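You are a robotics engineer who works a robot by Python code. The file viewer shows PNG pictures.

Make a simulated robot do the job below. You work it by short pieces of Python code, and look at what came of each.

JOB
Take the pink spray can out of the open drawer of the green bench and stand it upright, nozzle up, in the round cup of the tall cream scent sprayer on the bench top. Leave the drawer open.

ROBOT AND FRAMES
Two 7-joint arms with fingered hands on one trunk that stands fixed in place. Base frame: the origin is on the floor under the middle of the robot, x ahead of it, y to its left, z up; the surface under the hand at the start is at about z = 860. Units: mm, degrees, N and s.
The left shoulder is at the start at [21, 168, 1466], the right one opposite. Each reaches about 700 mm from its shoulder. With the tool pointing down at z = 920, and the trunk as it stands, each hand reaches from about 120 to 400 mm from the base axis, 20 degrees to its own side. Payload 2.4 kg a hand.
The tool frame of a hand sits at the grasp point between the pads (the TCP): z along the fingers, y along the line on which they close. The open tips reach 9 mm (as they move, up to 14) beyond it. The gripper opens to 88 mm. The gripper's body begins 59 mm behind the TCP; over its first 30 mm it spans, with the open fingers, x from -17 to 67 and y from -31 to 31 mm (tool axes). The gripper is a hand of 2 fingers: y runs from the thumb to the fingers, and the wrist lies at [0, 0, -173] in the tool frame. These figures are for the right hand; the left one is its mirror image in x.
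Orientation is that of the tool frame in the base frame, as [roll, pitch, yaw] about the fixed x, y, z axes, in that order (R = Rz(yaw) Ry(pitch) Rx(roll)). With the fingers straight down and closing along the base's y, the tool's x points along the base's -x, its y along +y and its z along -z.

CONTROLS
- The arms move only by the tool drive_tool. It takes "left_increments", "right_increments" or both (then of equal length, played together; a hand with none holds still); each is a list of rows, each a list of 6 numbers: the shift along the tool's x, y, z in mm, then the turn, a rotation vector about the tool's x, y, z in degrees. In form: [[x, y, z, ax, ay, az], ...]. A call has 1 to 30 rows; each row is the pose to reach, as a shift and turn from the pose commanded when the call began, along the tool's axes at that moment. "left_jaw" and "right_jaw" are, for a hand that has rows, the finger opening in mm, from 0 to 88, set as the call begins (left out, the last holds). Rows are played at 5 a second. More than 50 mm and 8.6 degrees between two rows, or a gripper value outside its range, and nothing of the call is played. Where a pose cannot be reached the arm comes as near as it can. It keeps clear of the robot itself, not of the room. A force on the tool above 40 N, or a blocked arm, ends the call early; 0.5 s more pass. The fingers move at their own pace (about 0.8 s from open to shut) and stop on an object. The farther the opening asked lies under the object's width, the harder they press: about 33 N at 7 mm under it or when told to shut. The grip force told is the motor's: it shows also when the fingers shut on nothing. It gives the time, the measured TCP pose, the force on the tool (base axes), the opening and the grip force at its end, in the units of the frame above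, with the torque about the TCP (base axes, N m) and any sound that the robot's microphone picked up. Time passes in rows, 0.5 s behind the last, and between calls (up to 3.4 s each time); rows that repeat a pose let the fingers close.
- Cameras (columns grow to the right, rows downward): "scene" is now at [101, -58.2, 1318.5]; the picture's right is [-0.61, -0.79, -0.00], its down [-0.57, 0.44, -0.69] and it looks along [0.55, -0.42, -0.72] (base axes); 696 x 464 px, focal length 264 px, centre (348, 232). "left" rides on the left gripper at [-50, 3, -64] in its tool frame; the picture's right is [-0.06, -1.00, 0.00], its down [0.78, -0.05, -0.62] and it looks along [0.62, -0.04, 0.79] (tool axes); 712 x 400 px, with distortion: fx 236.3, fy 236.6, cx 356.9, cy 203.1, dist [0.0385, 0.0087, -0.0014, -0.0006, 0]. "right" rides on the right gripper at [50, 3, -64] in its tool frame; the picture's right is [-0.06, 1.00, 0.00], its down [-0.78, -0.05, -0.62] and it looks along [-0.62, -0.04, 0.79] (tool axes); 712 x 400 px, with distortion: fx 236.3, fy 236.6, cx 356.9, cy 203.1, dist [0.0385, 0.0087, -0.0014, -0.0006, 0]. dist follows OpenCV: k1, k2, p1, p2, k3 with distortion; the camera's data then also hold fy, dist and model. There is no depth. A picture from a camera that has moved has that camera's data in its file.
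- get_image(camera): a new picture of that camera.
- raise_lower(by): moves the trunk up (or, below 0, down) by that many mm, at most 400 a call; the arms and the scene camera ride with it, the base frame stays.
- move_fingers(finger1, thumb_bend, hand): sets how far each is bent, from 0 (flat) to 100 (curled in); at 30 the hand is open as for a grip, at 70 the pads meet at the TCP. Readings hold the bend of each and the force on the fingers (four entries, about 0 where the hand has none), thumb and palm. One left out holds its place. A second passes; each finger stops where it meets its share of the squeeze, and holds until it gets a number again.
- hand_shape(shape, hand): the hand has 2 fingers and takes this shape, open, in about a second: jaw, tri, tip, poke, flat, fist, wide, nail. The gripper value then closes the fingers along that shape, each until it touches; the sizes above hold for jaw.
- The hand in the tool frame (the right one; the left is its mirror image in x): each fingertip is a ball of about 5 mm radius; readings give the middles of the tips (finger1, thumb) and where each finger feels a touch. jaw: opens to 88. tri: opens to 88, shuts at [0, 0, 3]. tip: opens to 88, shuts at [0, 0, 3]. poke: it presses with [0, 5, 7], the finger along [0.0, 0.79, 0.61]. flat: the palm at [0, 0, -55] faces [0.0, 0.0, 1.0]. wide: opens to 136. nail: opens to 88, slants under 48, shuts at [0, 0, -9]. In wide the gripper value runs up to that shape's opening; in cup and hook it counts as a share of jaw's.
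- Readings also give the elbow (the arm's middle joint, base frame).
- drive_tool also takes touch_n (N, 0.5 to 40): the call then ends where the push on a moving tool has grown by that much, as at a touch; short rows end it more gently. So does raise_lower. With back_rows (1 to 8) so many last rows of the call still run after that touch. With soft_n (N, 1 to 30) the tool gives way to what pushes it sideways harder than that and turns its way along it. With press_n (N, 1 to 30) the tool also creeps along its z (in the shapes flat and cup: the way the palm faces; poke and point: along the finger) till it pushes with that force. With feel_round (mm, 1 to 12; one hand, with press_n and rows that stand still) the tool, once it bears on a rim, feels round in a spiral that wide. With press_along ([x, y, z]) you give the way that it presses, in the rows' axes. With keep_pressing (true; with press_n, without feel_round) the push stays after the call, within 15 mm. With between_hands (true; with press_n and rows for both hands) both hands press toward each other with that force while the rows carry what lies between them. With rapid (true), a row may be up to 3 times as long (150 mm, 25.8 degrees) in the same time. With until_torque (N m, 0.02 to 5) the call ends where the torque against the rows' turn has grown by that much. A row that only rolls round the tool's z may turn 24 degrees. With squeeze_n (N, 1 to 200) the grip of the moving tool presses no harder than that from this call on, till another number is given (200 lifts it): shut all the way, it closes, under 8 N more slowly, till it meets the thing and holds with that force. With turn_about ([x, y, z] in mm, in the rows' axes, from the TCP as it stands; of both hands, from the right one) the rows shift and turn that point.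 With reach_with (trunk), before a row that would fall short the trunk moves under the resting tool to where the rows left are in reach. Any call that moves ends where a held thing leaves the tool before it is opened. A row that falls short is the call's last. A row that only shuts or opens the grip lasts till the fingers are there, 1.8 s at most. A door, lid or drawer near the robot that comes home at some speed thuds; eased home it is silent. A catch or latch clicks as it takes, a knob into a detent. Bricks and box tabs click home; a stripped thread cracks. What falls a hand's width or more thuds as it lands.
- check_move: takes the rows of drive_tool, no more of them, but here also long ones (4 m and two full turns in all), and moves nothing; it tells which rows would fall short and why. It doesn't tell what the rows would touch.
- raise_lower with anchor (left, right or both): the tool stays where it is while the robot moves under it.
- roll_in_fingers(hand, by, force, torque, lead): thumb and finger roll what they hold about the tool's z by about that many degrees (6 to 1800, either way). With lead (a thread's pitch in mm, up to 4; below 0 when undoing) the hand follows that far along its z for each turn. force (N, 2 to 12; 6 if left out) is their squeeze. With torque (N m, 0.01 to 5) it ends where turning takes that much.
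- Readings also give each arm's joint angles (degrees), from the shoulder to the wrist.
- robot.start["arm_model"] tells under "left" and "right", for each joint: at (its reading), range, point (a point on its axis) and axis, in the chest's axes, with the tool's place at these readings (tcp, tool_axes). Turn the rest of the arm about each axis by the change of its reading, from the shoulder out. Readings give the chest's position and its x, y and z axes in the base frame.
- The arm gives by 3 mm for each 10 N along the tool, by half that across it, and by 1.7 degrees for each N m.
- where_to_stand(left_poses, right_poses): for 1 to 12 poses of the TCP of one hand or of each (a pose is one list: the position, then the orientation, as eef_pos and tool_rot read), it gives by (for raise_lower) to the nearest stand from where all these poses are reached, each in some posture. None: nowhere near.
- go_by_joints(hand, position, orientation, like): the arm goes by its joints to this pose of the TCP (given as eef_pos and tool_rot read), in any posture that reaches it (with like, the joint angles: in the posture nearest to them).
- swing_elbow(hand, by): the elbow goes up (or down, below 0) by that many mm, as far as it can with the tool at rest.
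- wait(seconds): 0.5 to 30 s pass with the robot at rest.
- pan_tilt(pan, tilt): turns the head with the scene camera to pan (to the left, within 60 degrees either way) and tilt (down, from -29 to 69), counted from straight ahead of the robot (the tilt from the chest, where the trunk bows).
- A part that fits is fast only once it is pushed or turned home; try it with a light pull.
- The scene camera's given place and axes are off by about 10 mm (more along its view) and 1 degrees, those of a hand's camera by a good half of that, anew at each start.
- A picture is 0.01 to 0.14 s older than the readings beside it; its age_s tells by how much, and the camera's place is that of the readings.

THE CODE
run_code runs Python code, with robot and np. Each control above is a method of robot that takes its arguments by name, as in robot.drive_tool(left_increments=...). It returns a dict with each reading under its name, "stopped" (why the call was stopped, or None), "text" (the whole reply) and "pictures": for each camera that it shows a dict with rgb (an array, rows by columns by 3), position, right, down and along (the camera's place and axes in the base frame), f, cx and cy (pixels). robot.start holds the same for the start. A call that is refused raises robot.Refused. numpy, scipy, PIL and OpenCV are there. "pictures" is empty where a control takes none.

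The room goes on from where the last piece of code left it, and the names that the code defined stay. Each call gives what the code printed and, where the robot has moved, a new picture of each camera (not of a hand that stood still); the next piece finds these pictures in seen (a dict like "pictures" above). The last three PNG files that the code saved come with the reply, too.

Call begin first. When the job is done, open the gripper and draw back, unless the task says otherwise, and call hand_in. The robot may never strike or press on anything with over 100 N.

Request:
begin()

```text
The code runs in /workdir/runs/start0.
time: 0.0
left_eef_pos: [358.4, -22.5, 1150.4]
left_tool_rot: [179.8, -0.1, 180.0]
left_force: [0.2, -0.3, -0.1]
left_torque: [0.0, 0.03, -0.02]
left_finger_gap: 88.0
left_grip_force: 0.0
left_shape: jaw
left_bend: [30.0, 30.0]
left_finger forces: [0.0, 0.1, 0.0, 0.0, 0.0, 0.0]
left_fingertips: [[-0.1, 48.7, 2.7], [0.3, -50.5, 2.8]]
left_joint angles: [28.3, -5.9, -34.7, 89.4, 12.4, -115.4, 129.0]
left_elbow: [166.6, 124.9, 1241.1]
right_eef_pos: [274.6, -382.6, 1084.1]
right_tool_rot: [-179.9, 0.0, -180.0]
right_force: [0.7, -0.6, 0.3]
right_torque: [0.01, 0.0, -0.02]
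right_finger_gap: 88.1
right_grip_force: 0.0
right_shape: jaw
right_bend: [30.0, 30.0]
right_finger forces: [0.0, 0.1, 0.0, 0.0, 0.0, 0.1]
right_fingertips: [[-0.8, 49.1, 4.5], [0.3, -48.5, 2.9]]
right_joint angles: [0.7, 69.7, -26.1, 95.6, 65.5, -68.3, -74.9]
right_elbow: [44.6, -416.0, 1360.1]
trunk travel left (down, up): [-695.0, 155.0]
chest position: [3.9, -2.3, 1465.4]
chest axes: [[1.0, 0.0004, -0.0052], [-0.0004, 1.0, 0.0019], [0.0052, -0.0019, 1.0]]
head pan, tilt: [-37.8, 46.1]
at 0 s; pictures: scene, right, left
```

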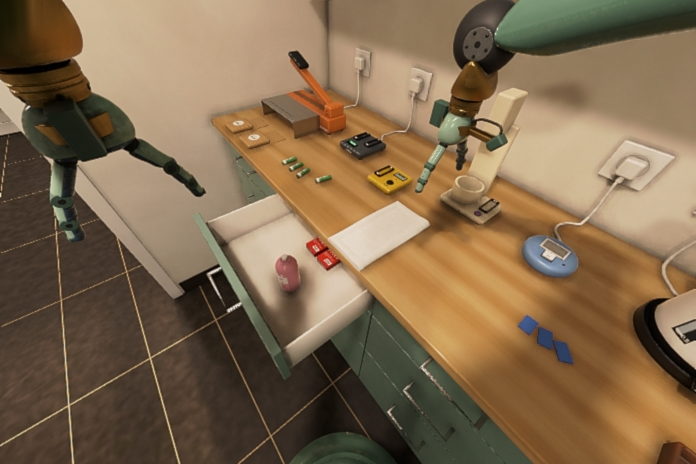

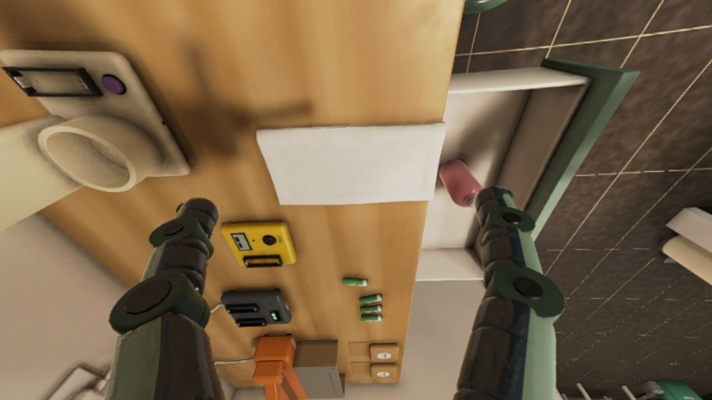

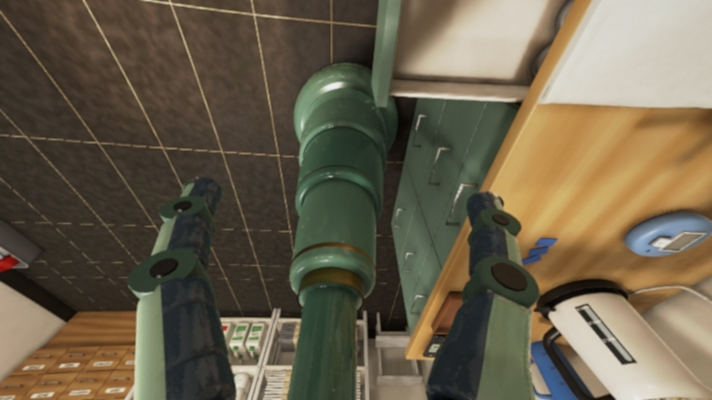

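```python
import numpy as np, cv2
from PIL import Image
print(robot.start.keys())
P=robot.start['pictures']
for k,v in P.items():
    print(k,{a:b for a,b in v.items() if a!='rgb'})
print(robot.start['arm_model'])
def crop(pic,x0,y0,x1,y1,s,name):
    im=Image.fromarray(np.asarray(pic['rgb']).astype(np.uint8)).crop((x0,y0,x1,y1))
    im=im.resize((int((x1-x0)*s),int((y1-y0)*s)),Image.BICUBIC); im.save(name)
crop(P['scene'],180,170,400,390,4,'a.png')
crop(P['scene'],400,70,580,270,5,'b.png')
crop(P['right'],400,50,660,290,4,'c.png')
```

```text
dict_keys(['stopped', 'text', 'time', 'left_eef_pos', 'left_tool_rot', 'left_force', 'left_torque', 'left_finger_gap', 'left_grip_force', 'left_shape', 'left_bend', 'left_finger forces', 'left_fingertips', 'left_joint angles', 'left_elbow', 'right_eef_pos', 'right_tool_rot', 'right_force', 'right_torque', 'right_finger_gap', 'right_grip_force', 'right_shape', 'right_bend', 'right_finger forces', 'right_fingertips', 'right_joint angles', 'right_elbow', 'trunk travel left (down, up)', 'chest position', 'chest axes', 'head pan, tilt', 'pictures', 'arm_model'])
scene {'position': array([ 101. ,  -58.2, 1318.5]), 'right': array([-6.131e-01, -7.900e-01, -1.000e-04]), 'down': array([-0.5712,  0.4434, -0.6907]), 'along': array([ 0.5457, -0.4234, -0.7231]), 'f': 264.0, 'cx': 348.0, 'cy': 232.0, 'age_s': 0.039}
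right {'position': array([ 225.6, -382. , 1147.6]), 'right': array([ 5.910e-02,  9.983e-01, -9.000e-04]), 'down': array([ 0.7853, -0.0459,  0.6174]), 'along': array([ 0.6163, -0.0371, -0.7867]), 'f': 236.3, 'cx': 356.9, 'cy': 203.1, 'fy': 236.6, 'dist': array([ 0.0385,  0.0087, -0.0014, -0.0006,  0.    ]), 'model': 'radial', 'age_s': 0.029}
left {'position': array([ 408.4,  -19.8, 1212.3]), 'right': array([ 6.32e-02, -9.98e-01, -6.00e-04]), 'down': array([-0.7835, -0.05  ,  0.6193]), 'along': array([-0.6182, -0.0386, -0.7851]), 'f': 236.3, 'cx': 356.9, 'cy': 203.1, 'fy': 236.6, 'dist': array([ 0.0385,  0.0087, -0.0014, -0.0006,  0.    ]), 'model': 'radial', 'age_s': 0.031}
{'left': {'at': [28.29, -5.92, -34.73, 89.41, 12.39, -115.39, 128.98], 'range': [[-66.0, 170.0], [-23.0, 147.0], [-147.0, 147.0], [2.0, 144.0], [-164.0, 164.0], [-115.0, 115.0], [-172.0, 172.0]], 'point': [[16.7, 106.5, 0.2], [16.7, 170.6, 0.1], [55.1, 162.1, -70.9], [163.8, 126.7, -224.2], [232.5, 78.7, -213.6], [351.2, -17.5, -139.8], [351.6, -17.6, -194.8]], 'axis': [[0.0, -1.0, 0.0019], [0.8795, 0.0009, 0.476], [-0.4734, 0.1048, 0.8746], [-0.5414, -0.8178, -0.1951], [-0.6997, 0.5669, -0.4349], [-0.6288, -0.7775, -0.0019], [-0.0064, 0.0027, 1.0]], 'slides': [False, False, False, False, False, False, False], 'tcp': [352.3, -18.0, -312.9], 'tool_axes': [[-1.0, -0.0004, -0.0064], [-0.0004, 1.0, -0.0027], [0.0064, -0.0027, -1.0]]}, 'right': {'at': [0.65, 69.75, -26.09, 95.58, 65.52, -68.3, -74.92], 'range': [[-66.0, 170.0], [-23.0, 147.0], [-147.0, 147.0], [2.0, 144.0], [-164.0, 164.0], [-115.0, 115.0], [-172.0, 172.0]], 'point': [[16.7, -101.0, 0.6], [16.7, -165.0, 0.7], [17.0, -241.2, -27.2], [42.8, -414.7, -103.4], [117.1, -420.7, -143.1], [269.7, -379.6, -205.1], [270.0, -379.8, -260.1]], 'axis': [[0.0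, -1.0, 0.0019], [-0.9999, 0.0, -0.0136], [0.0047, -0.9388, -0.3444], [0.4283, -0.3093, 0.8491], [0.8989, 0.242, -0.3653], [0.2617, -0.9651, 0.0045], [0.0058, -0.0031, -1.0]], 'slides': [False, False, False, False, False, False, False], 'tcp': [270.7, -380.1, -378.2], 'tool_axes': [[-1.0, -0.0016, -0.0058], [-0.0016, 1.0, -0.0031], [0.0058, -0.0031, -1.0]]}}
at 0 s; pictures: a.png, b.png, c.png
```

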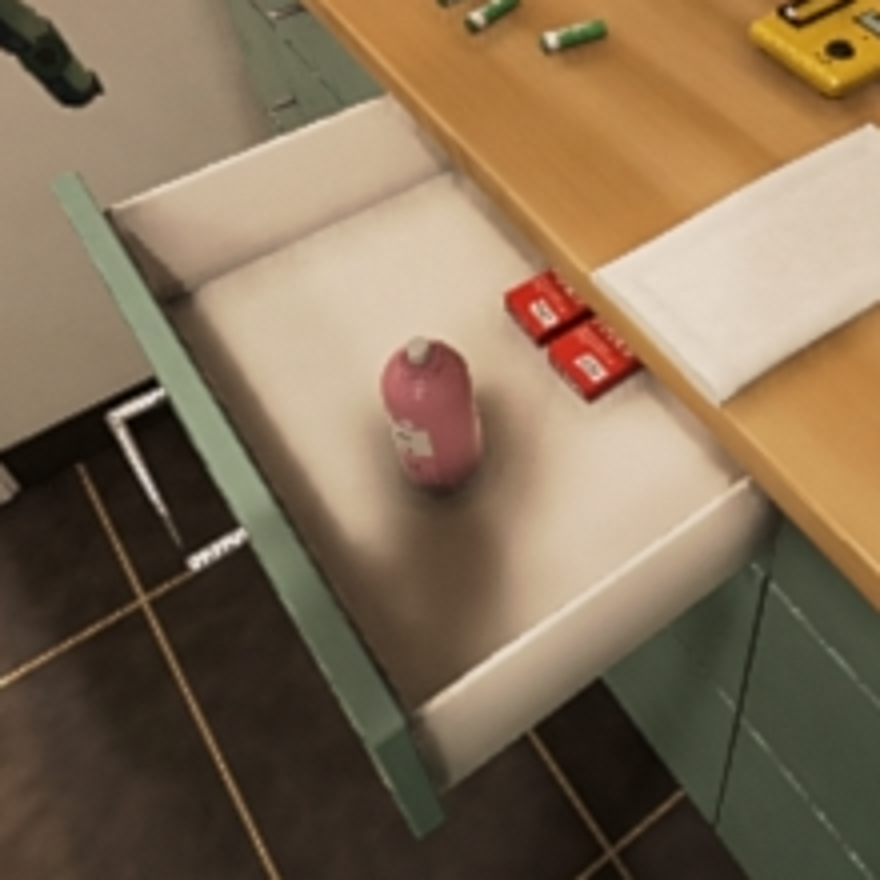

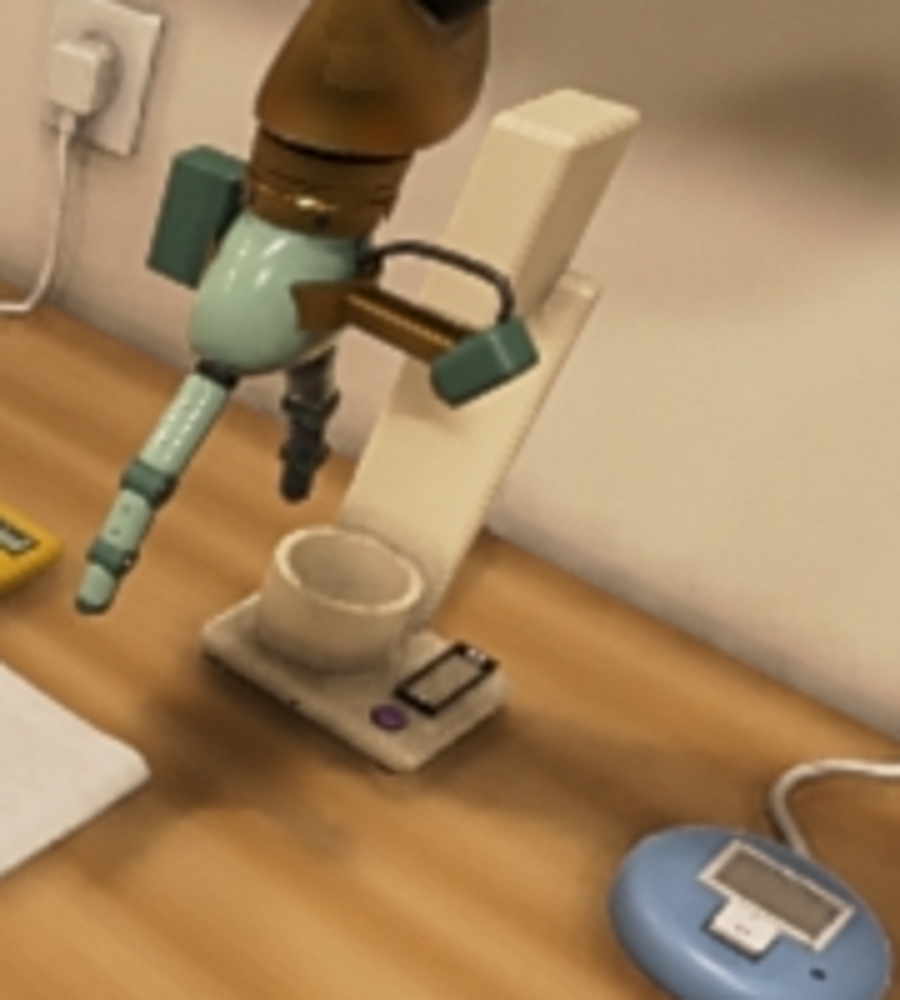

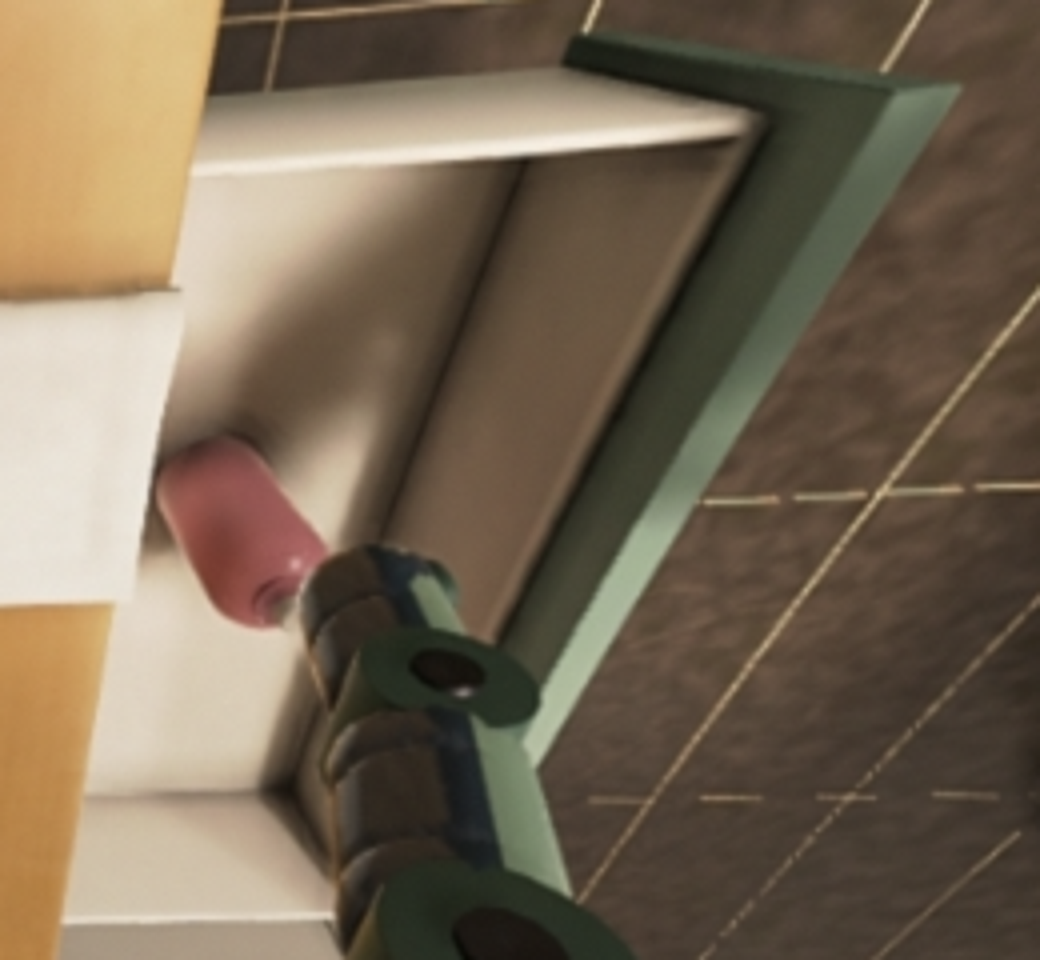

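```python
from scipy.spatial.transform import Rotation as Rot
def ray(pic,u,v):
    if 'dist' in pic:
        K=np.array([[pic['f'],0,pic['cx']],[0,pic['fy'],pic['cy']],[0,0,1]])
        p=cv2.undistortPoints(np.array([[[u,v]]],float),K,np.array(pic['dist']))[0,0]
    else:
        p=[(u-pic['cx'])/pic['f'],(v-pic['cy'])/pic['f']]
    d=np.array(pic['right'])*p[0]+np.array(pic['down'])*p[1]+np.array(pic['along'])
    return np.array(pic['position'],float),d/np.linalg.norm(d)
def proj(pic,X):
    X=np.atleast_2d(X)-pic['position']
    c=np.stack([X@pic['right'],X@pic['down'],X@pic['along']],1)
    if 'dist' in pic:
        K=np.array([[pic['f'],0,pic['cx']],[0,pic['fy'],pic['cy']],[0,0,1]])
        return cv2.projectPoints(c,np.zeros(3),np.zeros(3),K,np.array(pic['dist']))[0][:,0]
    return np.stack([c[:,0]/c[:,2]*pic['f']+pic['cx'],c[:,1]/c[:,2]*pic['f']+pic['cy']],1)
def onz(pic,u,v,z):
    o,d=ray(pic,u,v); return o+d*(z-o[2])/d[2]
def tri(*obs):
    A=np.zeros((3,3));b=np.zeros(3);R=[]
    for p,u,v in obs:
        o,d=ray(p,u,v);M=np.eye(3)-np.outer(d,d);A+=M;b+=M@o;R.append((o,M))
    X=np.linalg.solve(A,b)
    return X.round(1),[round(float(np.linalg.norm(M@(X-o))),1) for o,M in R]
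S,Rr,L=P['scene'],P['right'],P['left']
print('nozzle',tri((S,284.5,257),(Rr,472,202)))
print('can base',tri((S,290,286),(Rr,451,168)))
print('cup',tri((S,469.5,184.5),(Rr,85,158)))
print('button',tri((S,477.5,213.5),(Rr,114,85)))
print('towel c',tri((S,360,270.5),(Rr,445,122)), tri((S,429,224),(Rr,257,130)),tri((S,329,238),(Rr,432,200)),tri((S,398,201),(Rr,281,204)))
print('drawer front near top',tri((S,277,357),(Rr,631,72)))
print('drawer side near top',tri((S,284,349),(Rr,590,80)))
print('drawer floor far',tri((S,227,243),(Rr,467,248)))
for n,u,v in [('base',440,198),('base',481,223),('base',501,209)]:
    print(n,onz(S,u,v,865))
crop(Rr,0,20,240,240,4,'a.png')
crop(L,340,0,600,160,4,'b.png')
```

```text
nozzle (array([ 515.6, -183.5,  798.8]), [5.2, 5.2])
can base (array([ 521.9, -178.9,  662.5]), [5.7, 5.7])
cup (array([ 342.8, -662.3,  911. ]), [13.6, 13.6])
button (array([ 280.6, -618.8,  878.1]), [10.9, 10.9])
towel c (array([ 339.2, -279.3,  856.8]), [4.8, 4.8]) (array([ 343.6, -515.9,  846.5]), [9.1, 9.1]) (array([ 456.9, -279.5,  858. ]), [2.9, 2.9]) (array([ 467.8, -523.9,  837.9]), [4.0, 4.0])
drawer front near top (array([310.8, -58.9, 813.7]), [1.7, 1.7])
drawer side near top (array([323.7, -77.1, 788.5]), [4.2, 4.2])
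drawer floor far (array([776.1, -94.1, 683.7]), [2.0, 2.0])
base [ 391.04813772 -598.67456933  865.        ]
base [ 267.14006927 -600.44481877  865.        ]
base [ 265.26574066 -687.41830786  865.        ]
at 0 s; pictures: a.png, b.png
```

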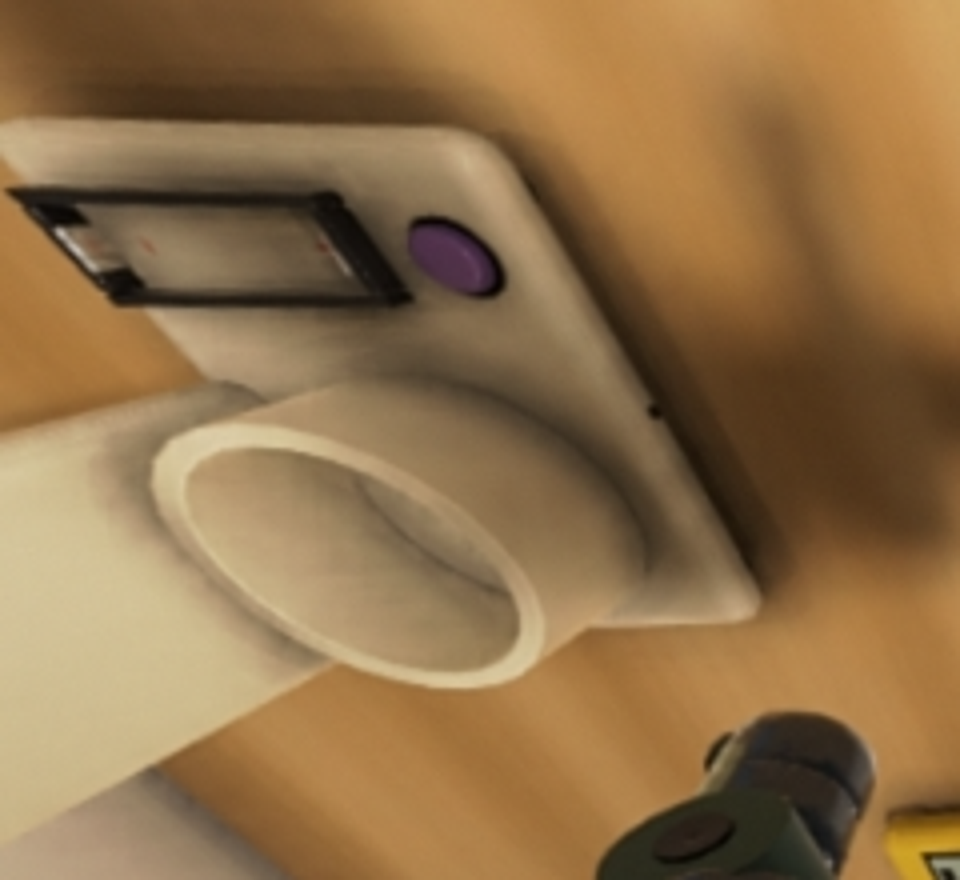

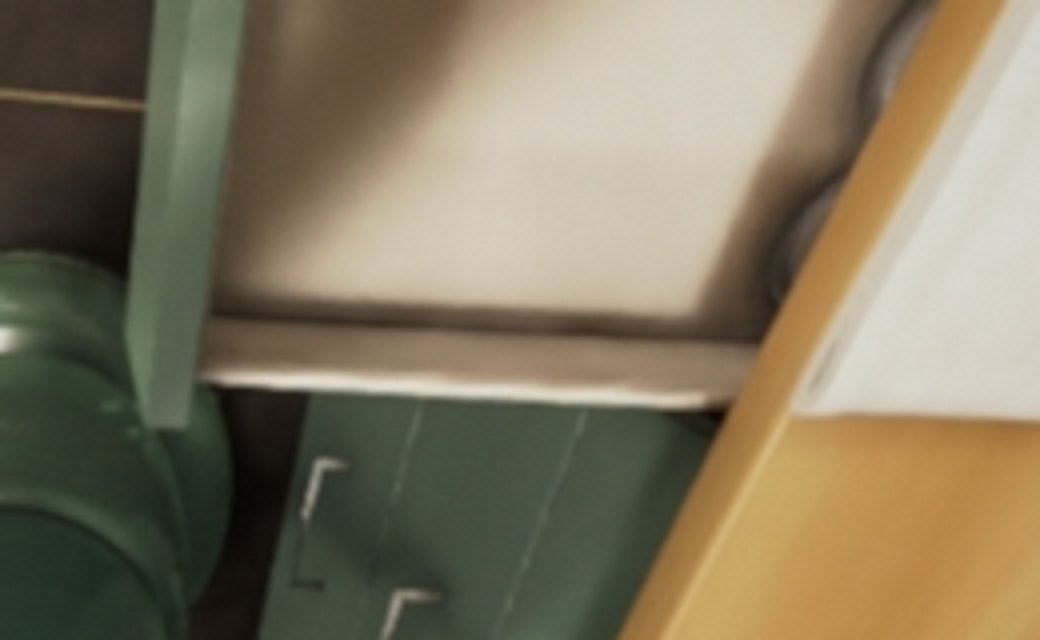

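```python
from scipy.spatial.transform import Slerp
last=robot.start
def Rof(r,h='right'): return Rot.from_euler('xyz',r[h+'_tool_rot'],degrees=True)
def pose(h='right'): return np.array(last[h+'_eef_pos'],float),Rof(last,h)
def rows_to(targets,h='right',step=30,astep=6,start=None):
    p0,R0=pose(h) if start is None else start
    rows=[];p,R=p0,R0
    for pt,Rt in targets:
        pt=np.array(pt,float)
        ang=np.degrees((R.inv()*Rt).magnitude())
        n=max(1,int(np.ceil(max(np.linalg.norm(pt-p)/step,ang/astep))))
        sl=Slerp([0,1],Rot.concatenate([R,Rt]))
        for i in range(1,n+1):
            pi=p+(pt-p)*i/n;Ri=sl(i/n)
            rows.append([float(x) for x in list(R0.inv().apply(pi-p0))+list((R0.inv()*Ri).as_rotvec(degrees=True))])
        p,R=pt,Rt
    return rows
def show(r,h='right'):
    print('t',r['time'],'stopped',r['stopped'],'pos',r[h+'_eef_pos'],'rot',r[h+'_tool_rot'],'F',r[h+'_force'],'T',r[h+'_torque'],'gap',r[h+'_finger_gap'],'grip',r[h+'_grip_force'])
    print('  q',r[h+'_joint angles'],'elbow',r[h+'_elbow'],'chest',r['chest position'])
def go(targets,h='right',step=30,astep=6,jaw=None,hold=1,**kw):
    global last
    rows=rows_to(targets,h,step,astep); rows+= [rows[-1]]*hold
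    assert len(rows)<=30,len(rows)
    a={h+'_increments':rows}
    if jaw is not None:a[h+'_jaw']=jaw
    last=robot.drive_tool(**a,**kw); show(last,h); return last
def chk(targets,h='right',step=60,astep=15):
    rows=rows_to(targets,h,step,astep)
    r=robot.check_move(**{h+'_increments':rows}); print(len(rows),r['text']); return r
def Rtool(yaw,tilt,flip=False):
    # fingers point toward heading yaw, tilted from straight down by tilt; flip: camera on the far/upper side
    c,s=np.cos(np.radians(tilt)),np.sin(np.radians(tilt))
    z=np.array([s,0,-c]);y=np.array([0,-1 if flip else 1,0.]);x=np.cross(y,z)
    return Rot.from_euler('z',yaw,degrees=True)*Rot.from_matrix(np.stack([x,y,z],1))
def eul(R): return [float(x) for x in R.as_euler('xyz',degrees=True).round(2)]
for flip in (False,True):
  for tilt in (45,60,75):
    for yaw0,yaw1 in ((0,-90),(20,-70)):
        ps=[[516,-182,760]+eul(Rtool(yaw0,tilt,flip))]
        ps2=[[343,-650,970]+eul(Rtool(yaw1,tilt,flip))]
        print(flip,tilt,yaw0,robot.where_to_stand(right_poses=ps)['text'],'|',robot.where_to_stand(right_poses=ps2)['text'])
chk([([400,-220,1050],Rtool(0,0))])
```

```text
False 45 0 by: -400.0 | by: -400.0
False 45 20 by: -400.0 | by: -400.0
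False 60 0 by: -400.0 | by: -400.0
False 60 20 by: -400.0 | by: -400.0
False 75 0 by: -400.0 | by: -500.0
False 75 20 by: -400.0 | by: -400.0
True 45 0 by: -400.0 | by: -400.0
True 45 20 by: -400.0 | by: -400.0
True 60 0 by: -400.0 | by: -400.0
True 60 20 by: -400.0 | by: -400.0
True 75 0 by: -400.0 | by: -500.0
True 75 20 by: -400.0 | by: -400.0
4 every row is in reach
right fingertips at the last pose, as now bent (base frame): [[399.0, -171.0, 1047.0], [399.0, -269.0, 1048.0]]
at 0 s; pictures: scene
```

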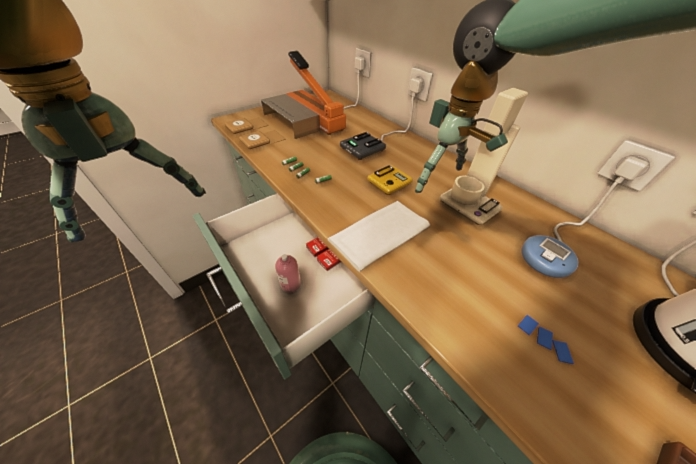

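```python
def save(pic,name,s=1):
    im=Image.fromarray(np.asarray(pic['rgb']).astype(np.uint8))
    if s!=1: im=im.resize((int(im.width*s),int(im.height*s)),Image.BICUBIC)
    im.save(name)
r=robot.pan_tilt(pan=30,tilt=40); print(r['pictures'].keys())
a=robot.get_image(camera='scene')['pictures']['scene']; save(a,'a.png')
r=robot.pan_tilt(pan=-60,tilt=30)
last=r
S2=robot.get_image(camera='scene')['pictures']['scene']
chk([([330,230,1200],Rof(last,'left'))],'left')
```

```text
dict_keys([])
5 every row is in reach
left fingertips at the last pose, as now bent (base frame): [[328.0, 281.0, 1196.0], [328.0, 182.0, 1196.0]]
at 4 s; pictures: scene, a.png
```

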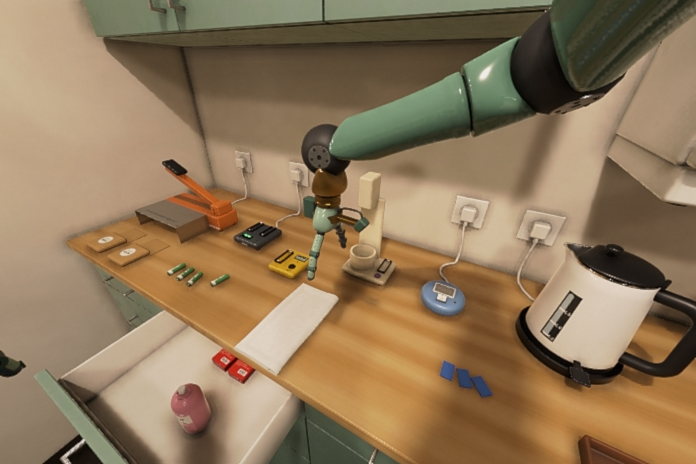

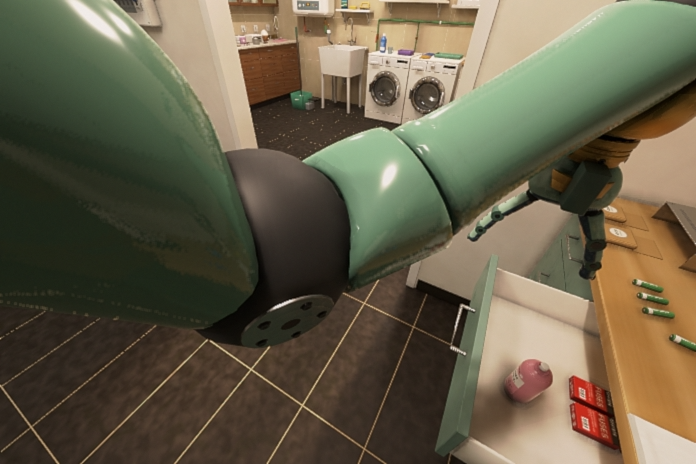

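```python
go([([330,230,1200],Rof(last,'left'))],'left')
go([([400,-220,1030],Rtool(0,0))])
S3=robot.get_image(camera='scene')['pictures']['scene']
R3=robot.get_image(camera='right')['pictures']['right']
crop(S3,310,150,430,300,7,'a.png')
```

```text
t 6.9 stopped None pos [327.7, 232.2, 1200.0] rot [179.8, -0.1, -179.9] F [0.9, 0.9, 0.1] T [0.01, -0.02, -0.04] gap 88.0 grip 0.1
  q [34.9, 57.7, -41.8, 115.3, 65.2, -98.8, 133.8] elbow [131.2, 388.5, 1347.6] chest [3.2, -0.5, 1466.5]
t 9.9 stopped None pos [399.8, -220.8, 1029.9] rot [-179.9, -0.1, -180.0] F [-0.6, 0.3, 1.0] T [0.02, 0.02, -0.01] gap 88.1 grip 0.0
  q [31.7, 30.4, -42.4, 68.1, 43.1, -79.3, -69.2] elbow [164.7, -289.1, 1271.3] chest [4.7, -0.3, 1466.9]
at 10 s; pictures: scene, right, left, a.png
```

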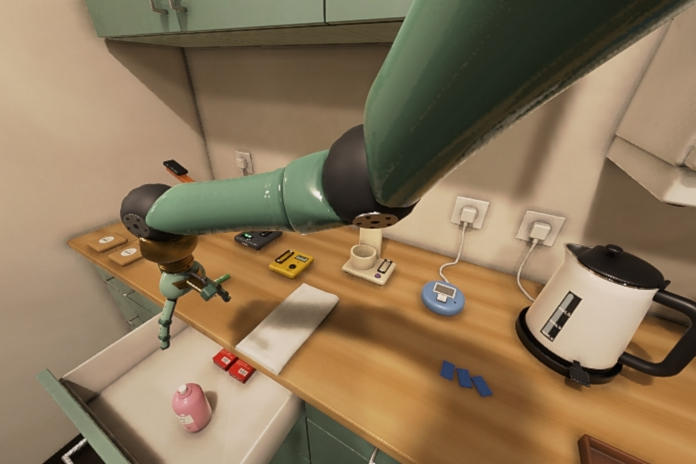

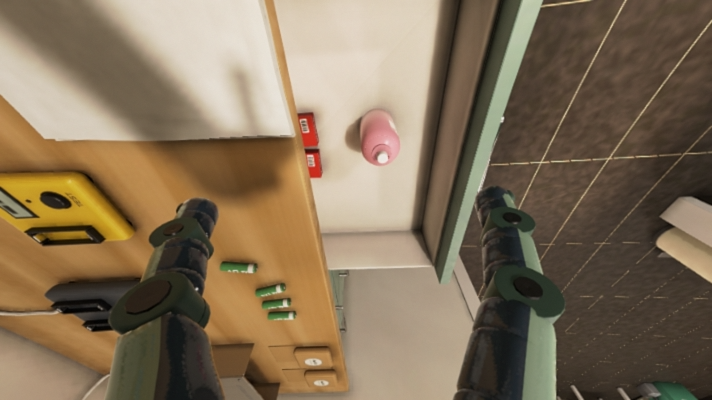

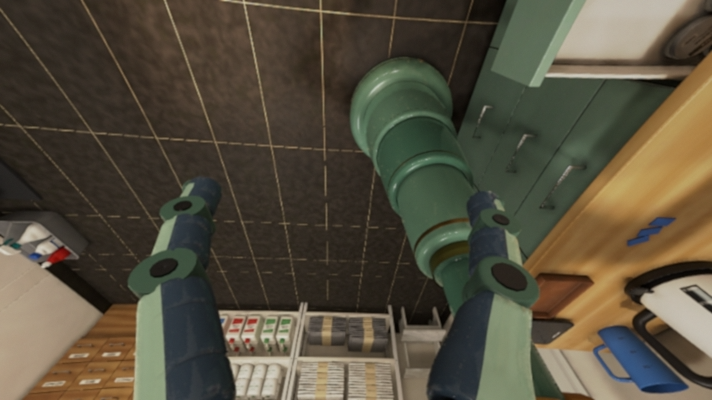

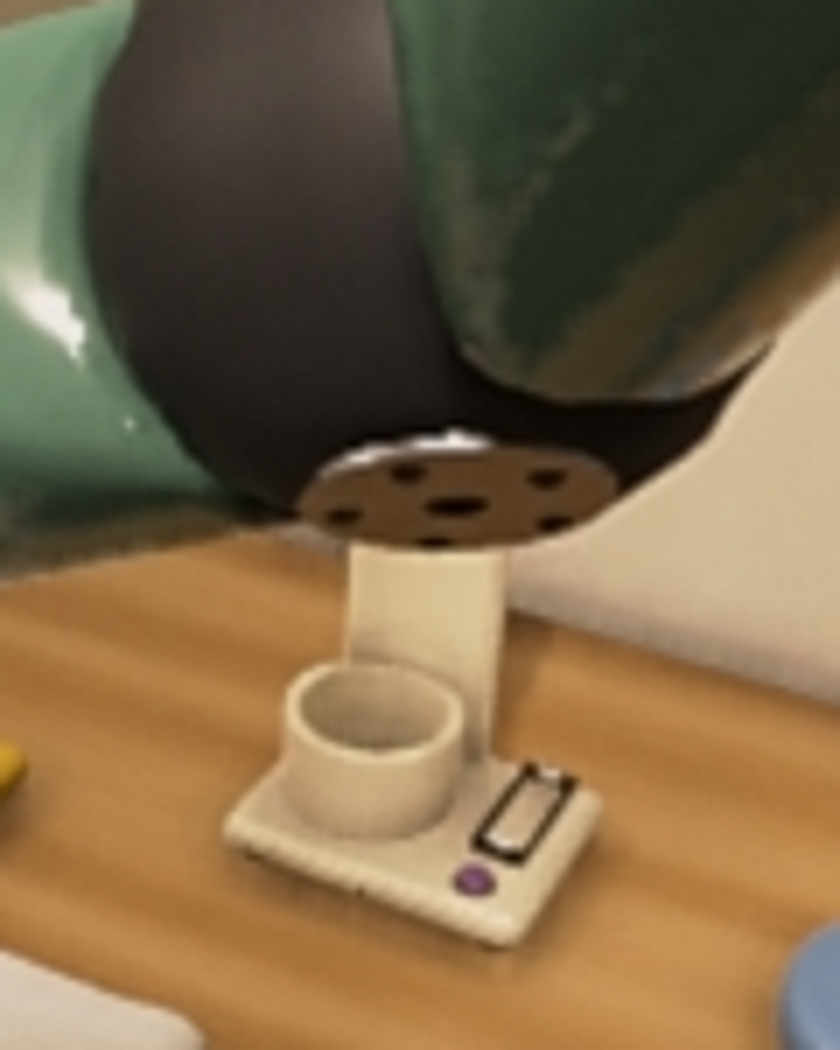

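```python
crop(R3,330,90,430,190,9,'a.png')
last=robot.raise_lower(by=-200,anchor='right'); show(last); show(last,'left')
chk([([350,-400,1030],Rtool(-90,35))])
```

```text
t 13.4 stopped None pos [400.4, -218.5, 1033.3] rot [180.0, 0.0, -180.0] F [0.2, 0.2, -0.1] T [0.03, -0.02, 0.01] gap 88.1 grip 0.1
  q [43.9, 40.5, -32.7, 99.7, 56.7, -113.1, -56.0] elbow [188.8, -331.4, 1124.7] chest [12.2, 0.2, 1266.3]
t 13.4 stopped None pos [328.7, 232.0, 998.2] rot [179.9, -0.1, 180.0] F [0.3, 0.4, -0.3] T [-0.03, -0.02, 0.0] gap 88.0 grip 0.2
  q [27.6, 52.8, -29.9, 117.4, 60.5, -105.5, 131.2] elbow [125.1, 375.1, 1119.9] chest [12.2, 0.2, 1266.3]
7 every row is in reach
right fingertips at the last pose, as now bent (base frame): [[399.0, -403.0, 1024.0], [300.0, -402.0, 1025.0]]
at 13 s; pictures: scene, left, a.png
```

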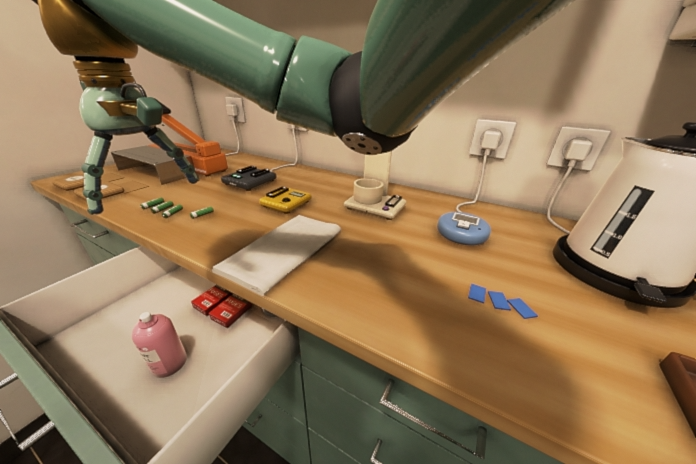

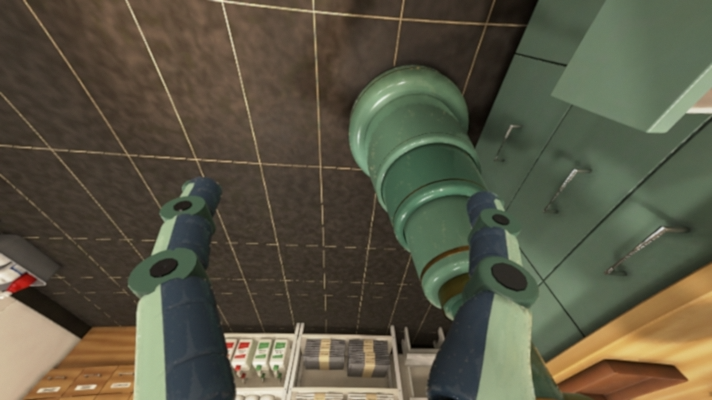

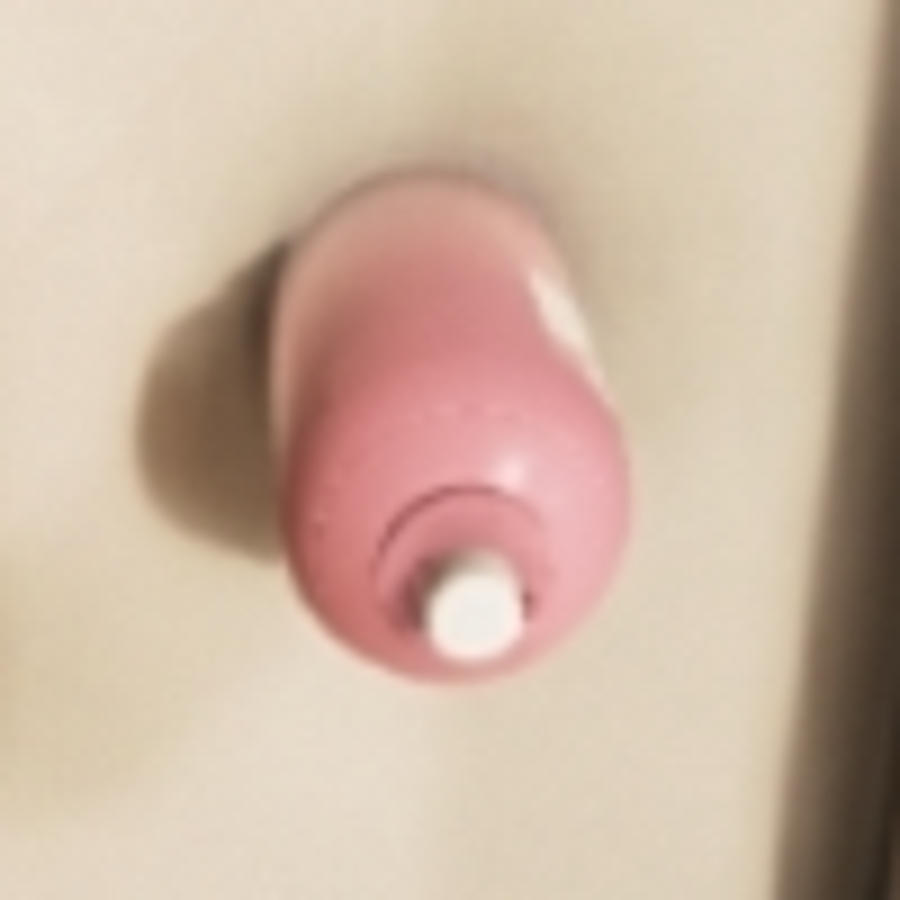

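```python
def pics():
    return robot.get_image(camera='scene')['pictures']['scene'],robot.get_image(camera='right')['pictures']['right']
S4,R4=pics()
go([([350,-440,1010],Rtool(-90,35))])
S5,R5=pics()
save(R5,'a.png',2)
```

```text
t 17.5 stopped None pos [351.3, -440.3, 1007.6] rot [-179.9, 34.9, 90.3] F [0.3, 0.6, -0.7] T [0.0, 0.0, 0.03] gap 88.1 grip 0.0
  q [28.2, 64.8, -32.2, 98.6, 34.1, -101.7, 17.2] elbow [103.9, -406.6, 1161.1] chest [11.5, -1.6, 1264.6]
at 18 s; pictures: scene, right, a.png
```

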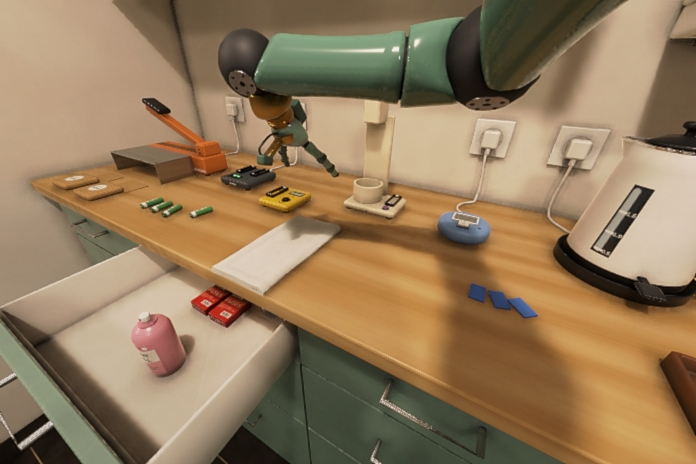

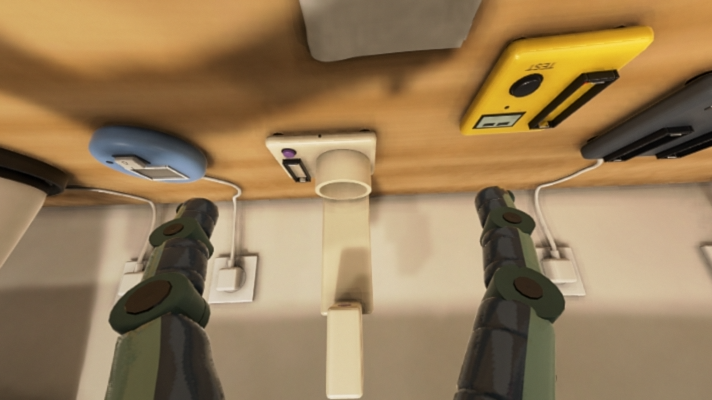

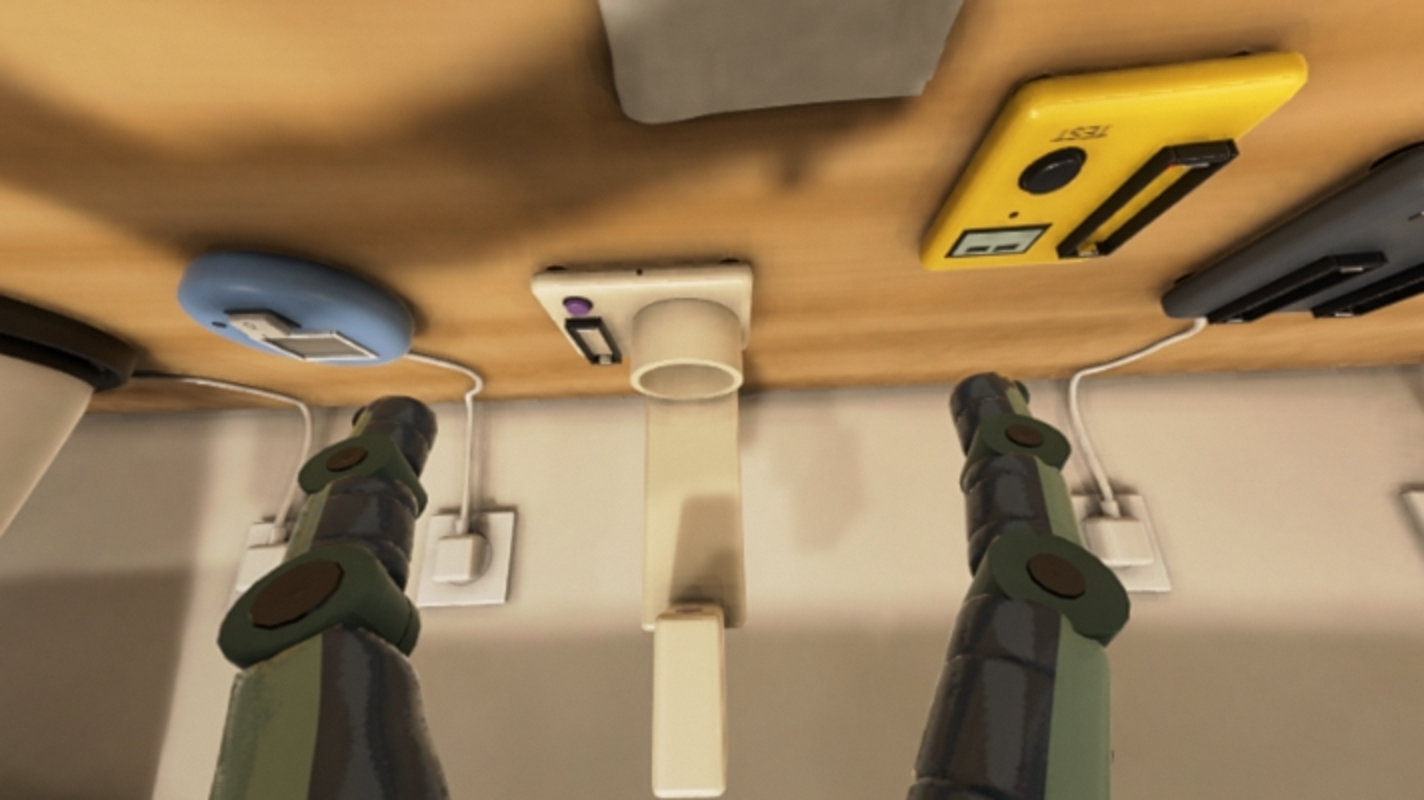

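```python
go([([240,-520,1000],Rtool(-50,45))])
S6,R6=pics()
go([([345,-530,970],Rtool(-90,52))])
S7,R7=pics()
save(R6,'a.png',2);save(R7,'b.png',2)
crop(S6,320,50,440,230,6,'c.png')
```

```text
t 19.3 stopped None pos [238.9, -521.5, 999.9] rot [179.9, 45.1, 129.7] F [1.0, -0.3, 0.0] T [0.01, 0.04, 0.02] gap 88.1 grip 0.0
  q [4.9, 111.7, -62.5, 116.3, 3.2, -39.9, 48.3] elbow [34.7, -429.1, 1340.7] chest [9.3, -1.5, 1265.4]
t 21.5 stopped None pos [345.3, -528.8, 968.2] rot [-179.5, 52.2, 90.2] F [-0.6, 0.4, -0.4] T [-0.01, 0.01, 0.03] gap 88.1 grip 0.1
  q [24.2, 62.6, -35.9, 81.7, 14.5, -88.3, 15.5] elbow [100.2, -401.0, 1145.6] chest [11.4, -1.1, 1265.9]
at 21 s; pictures: scene, right, a.png, b.png, c.png
```

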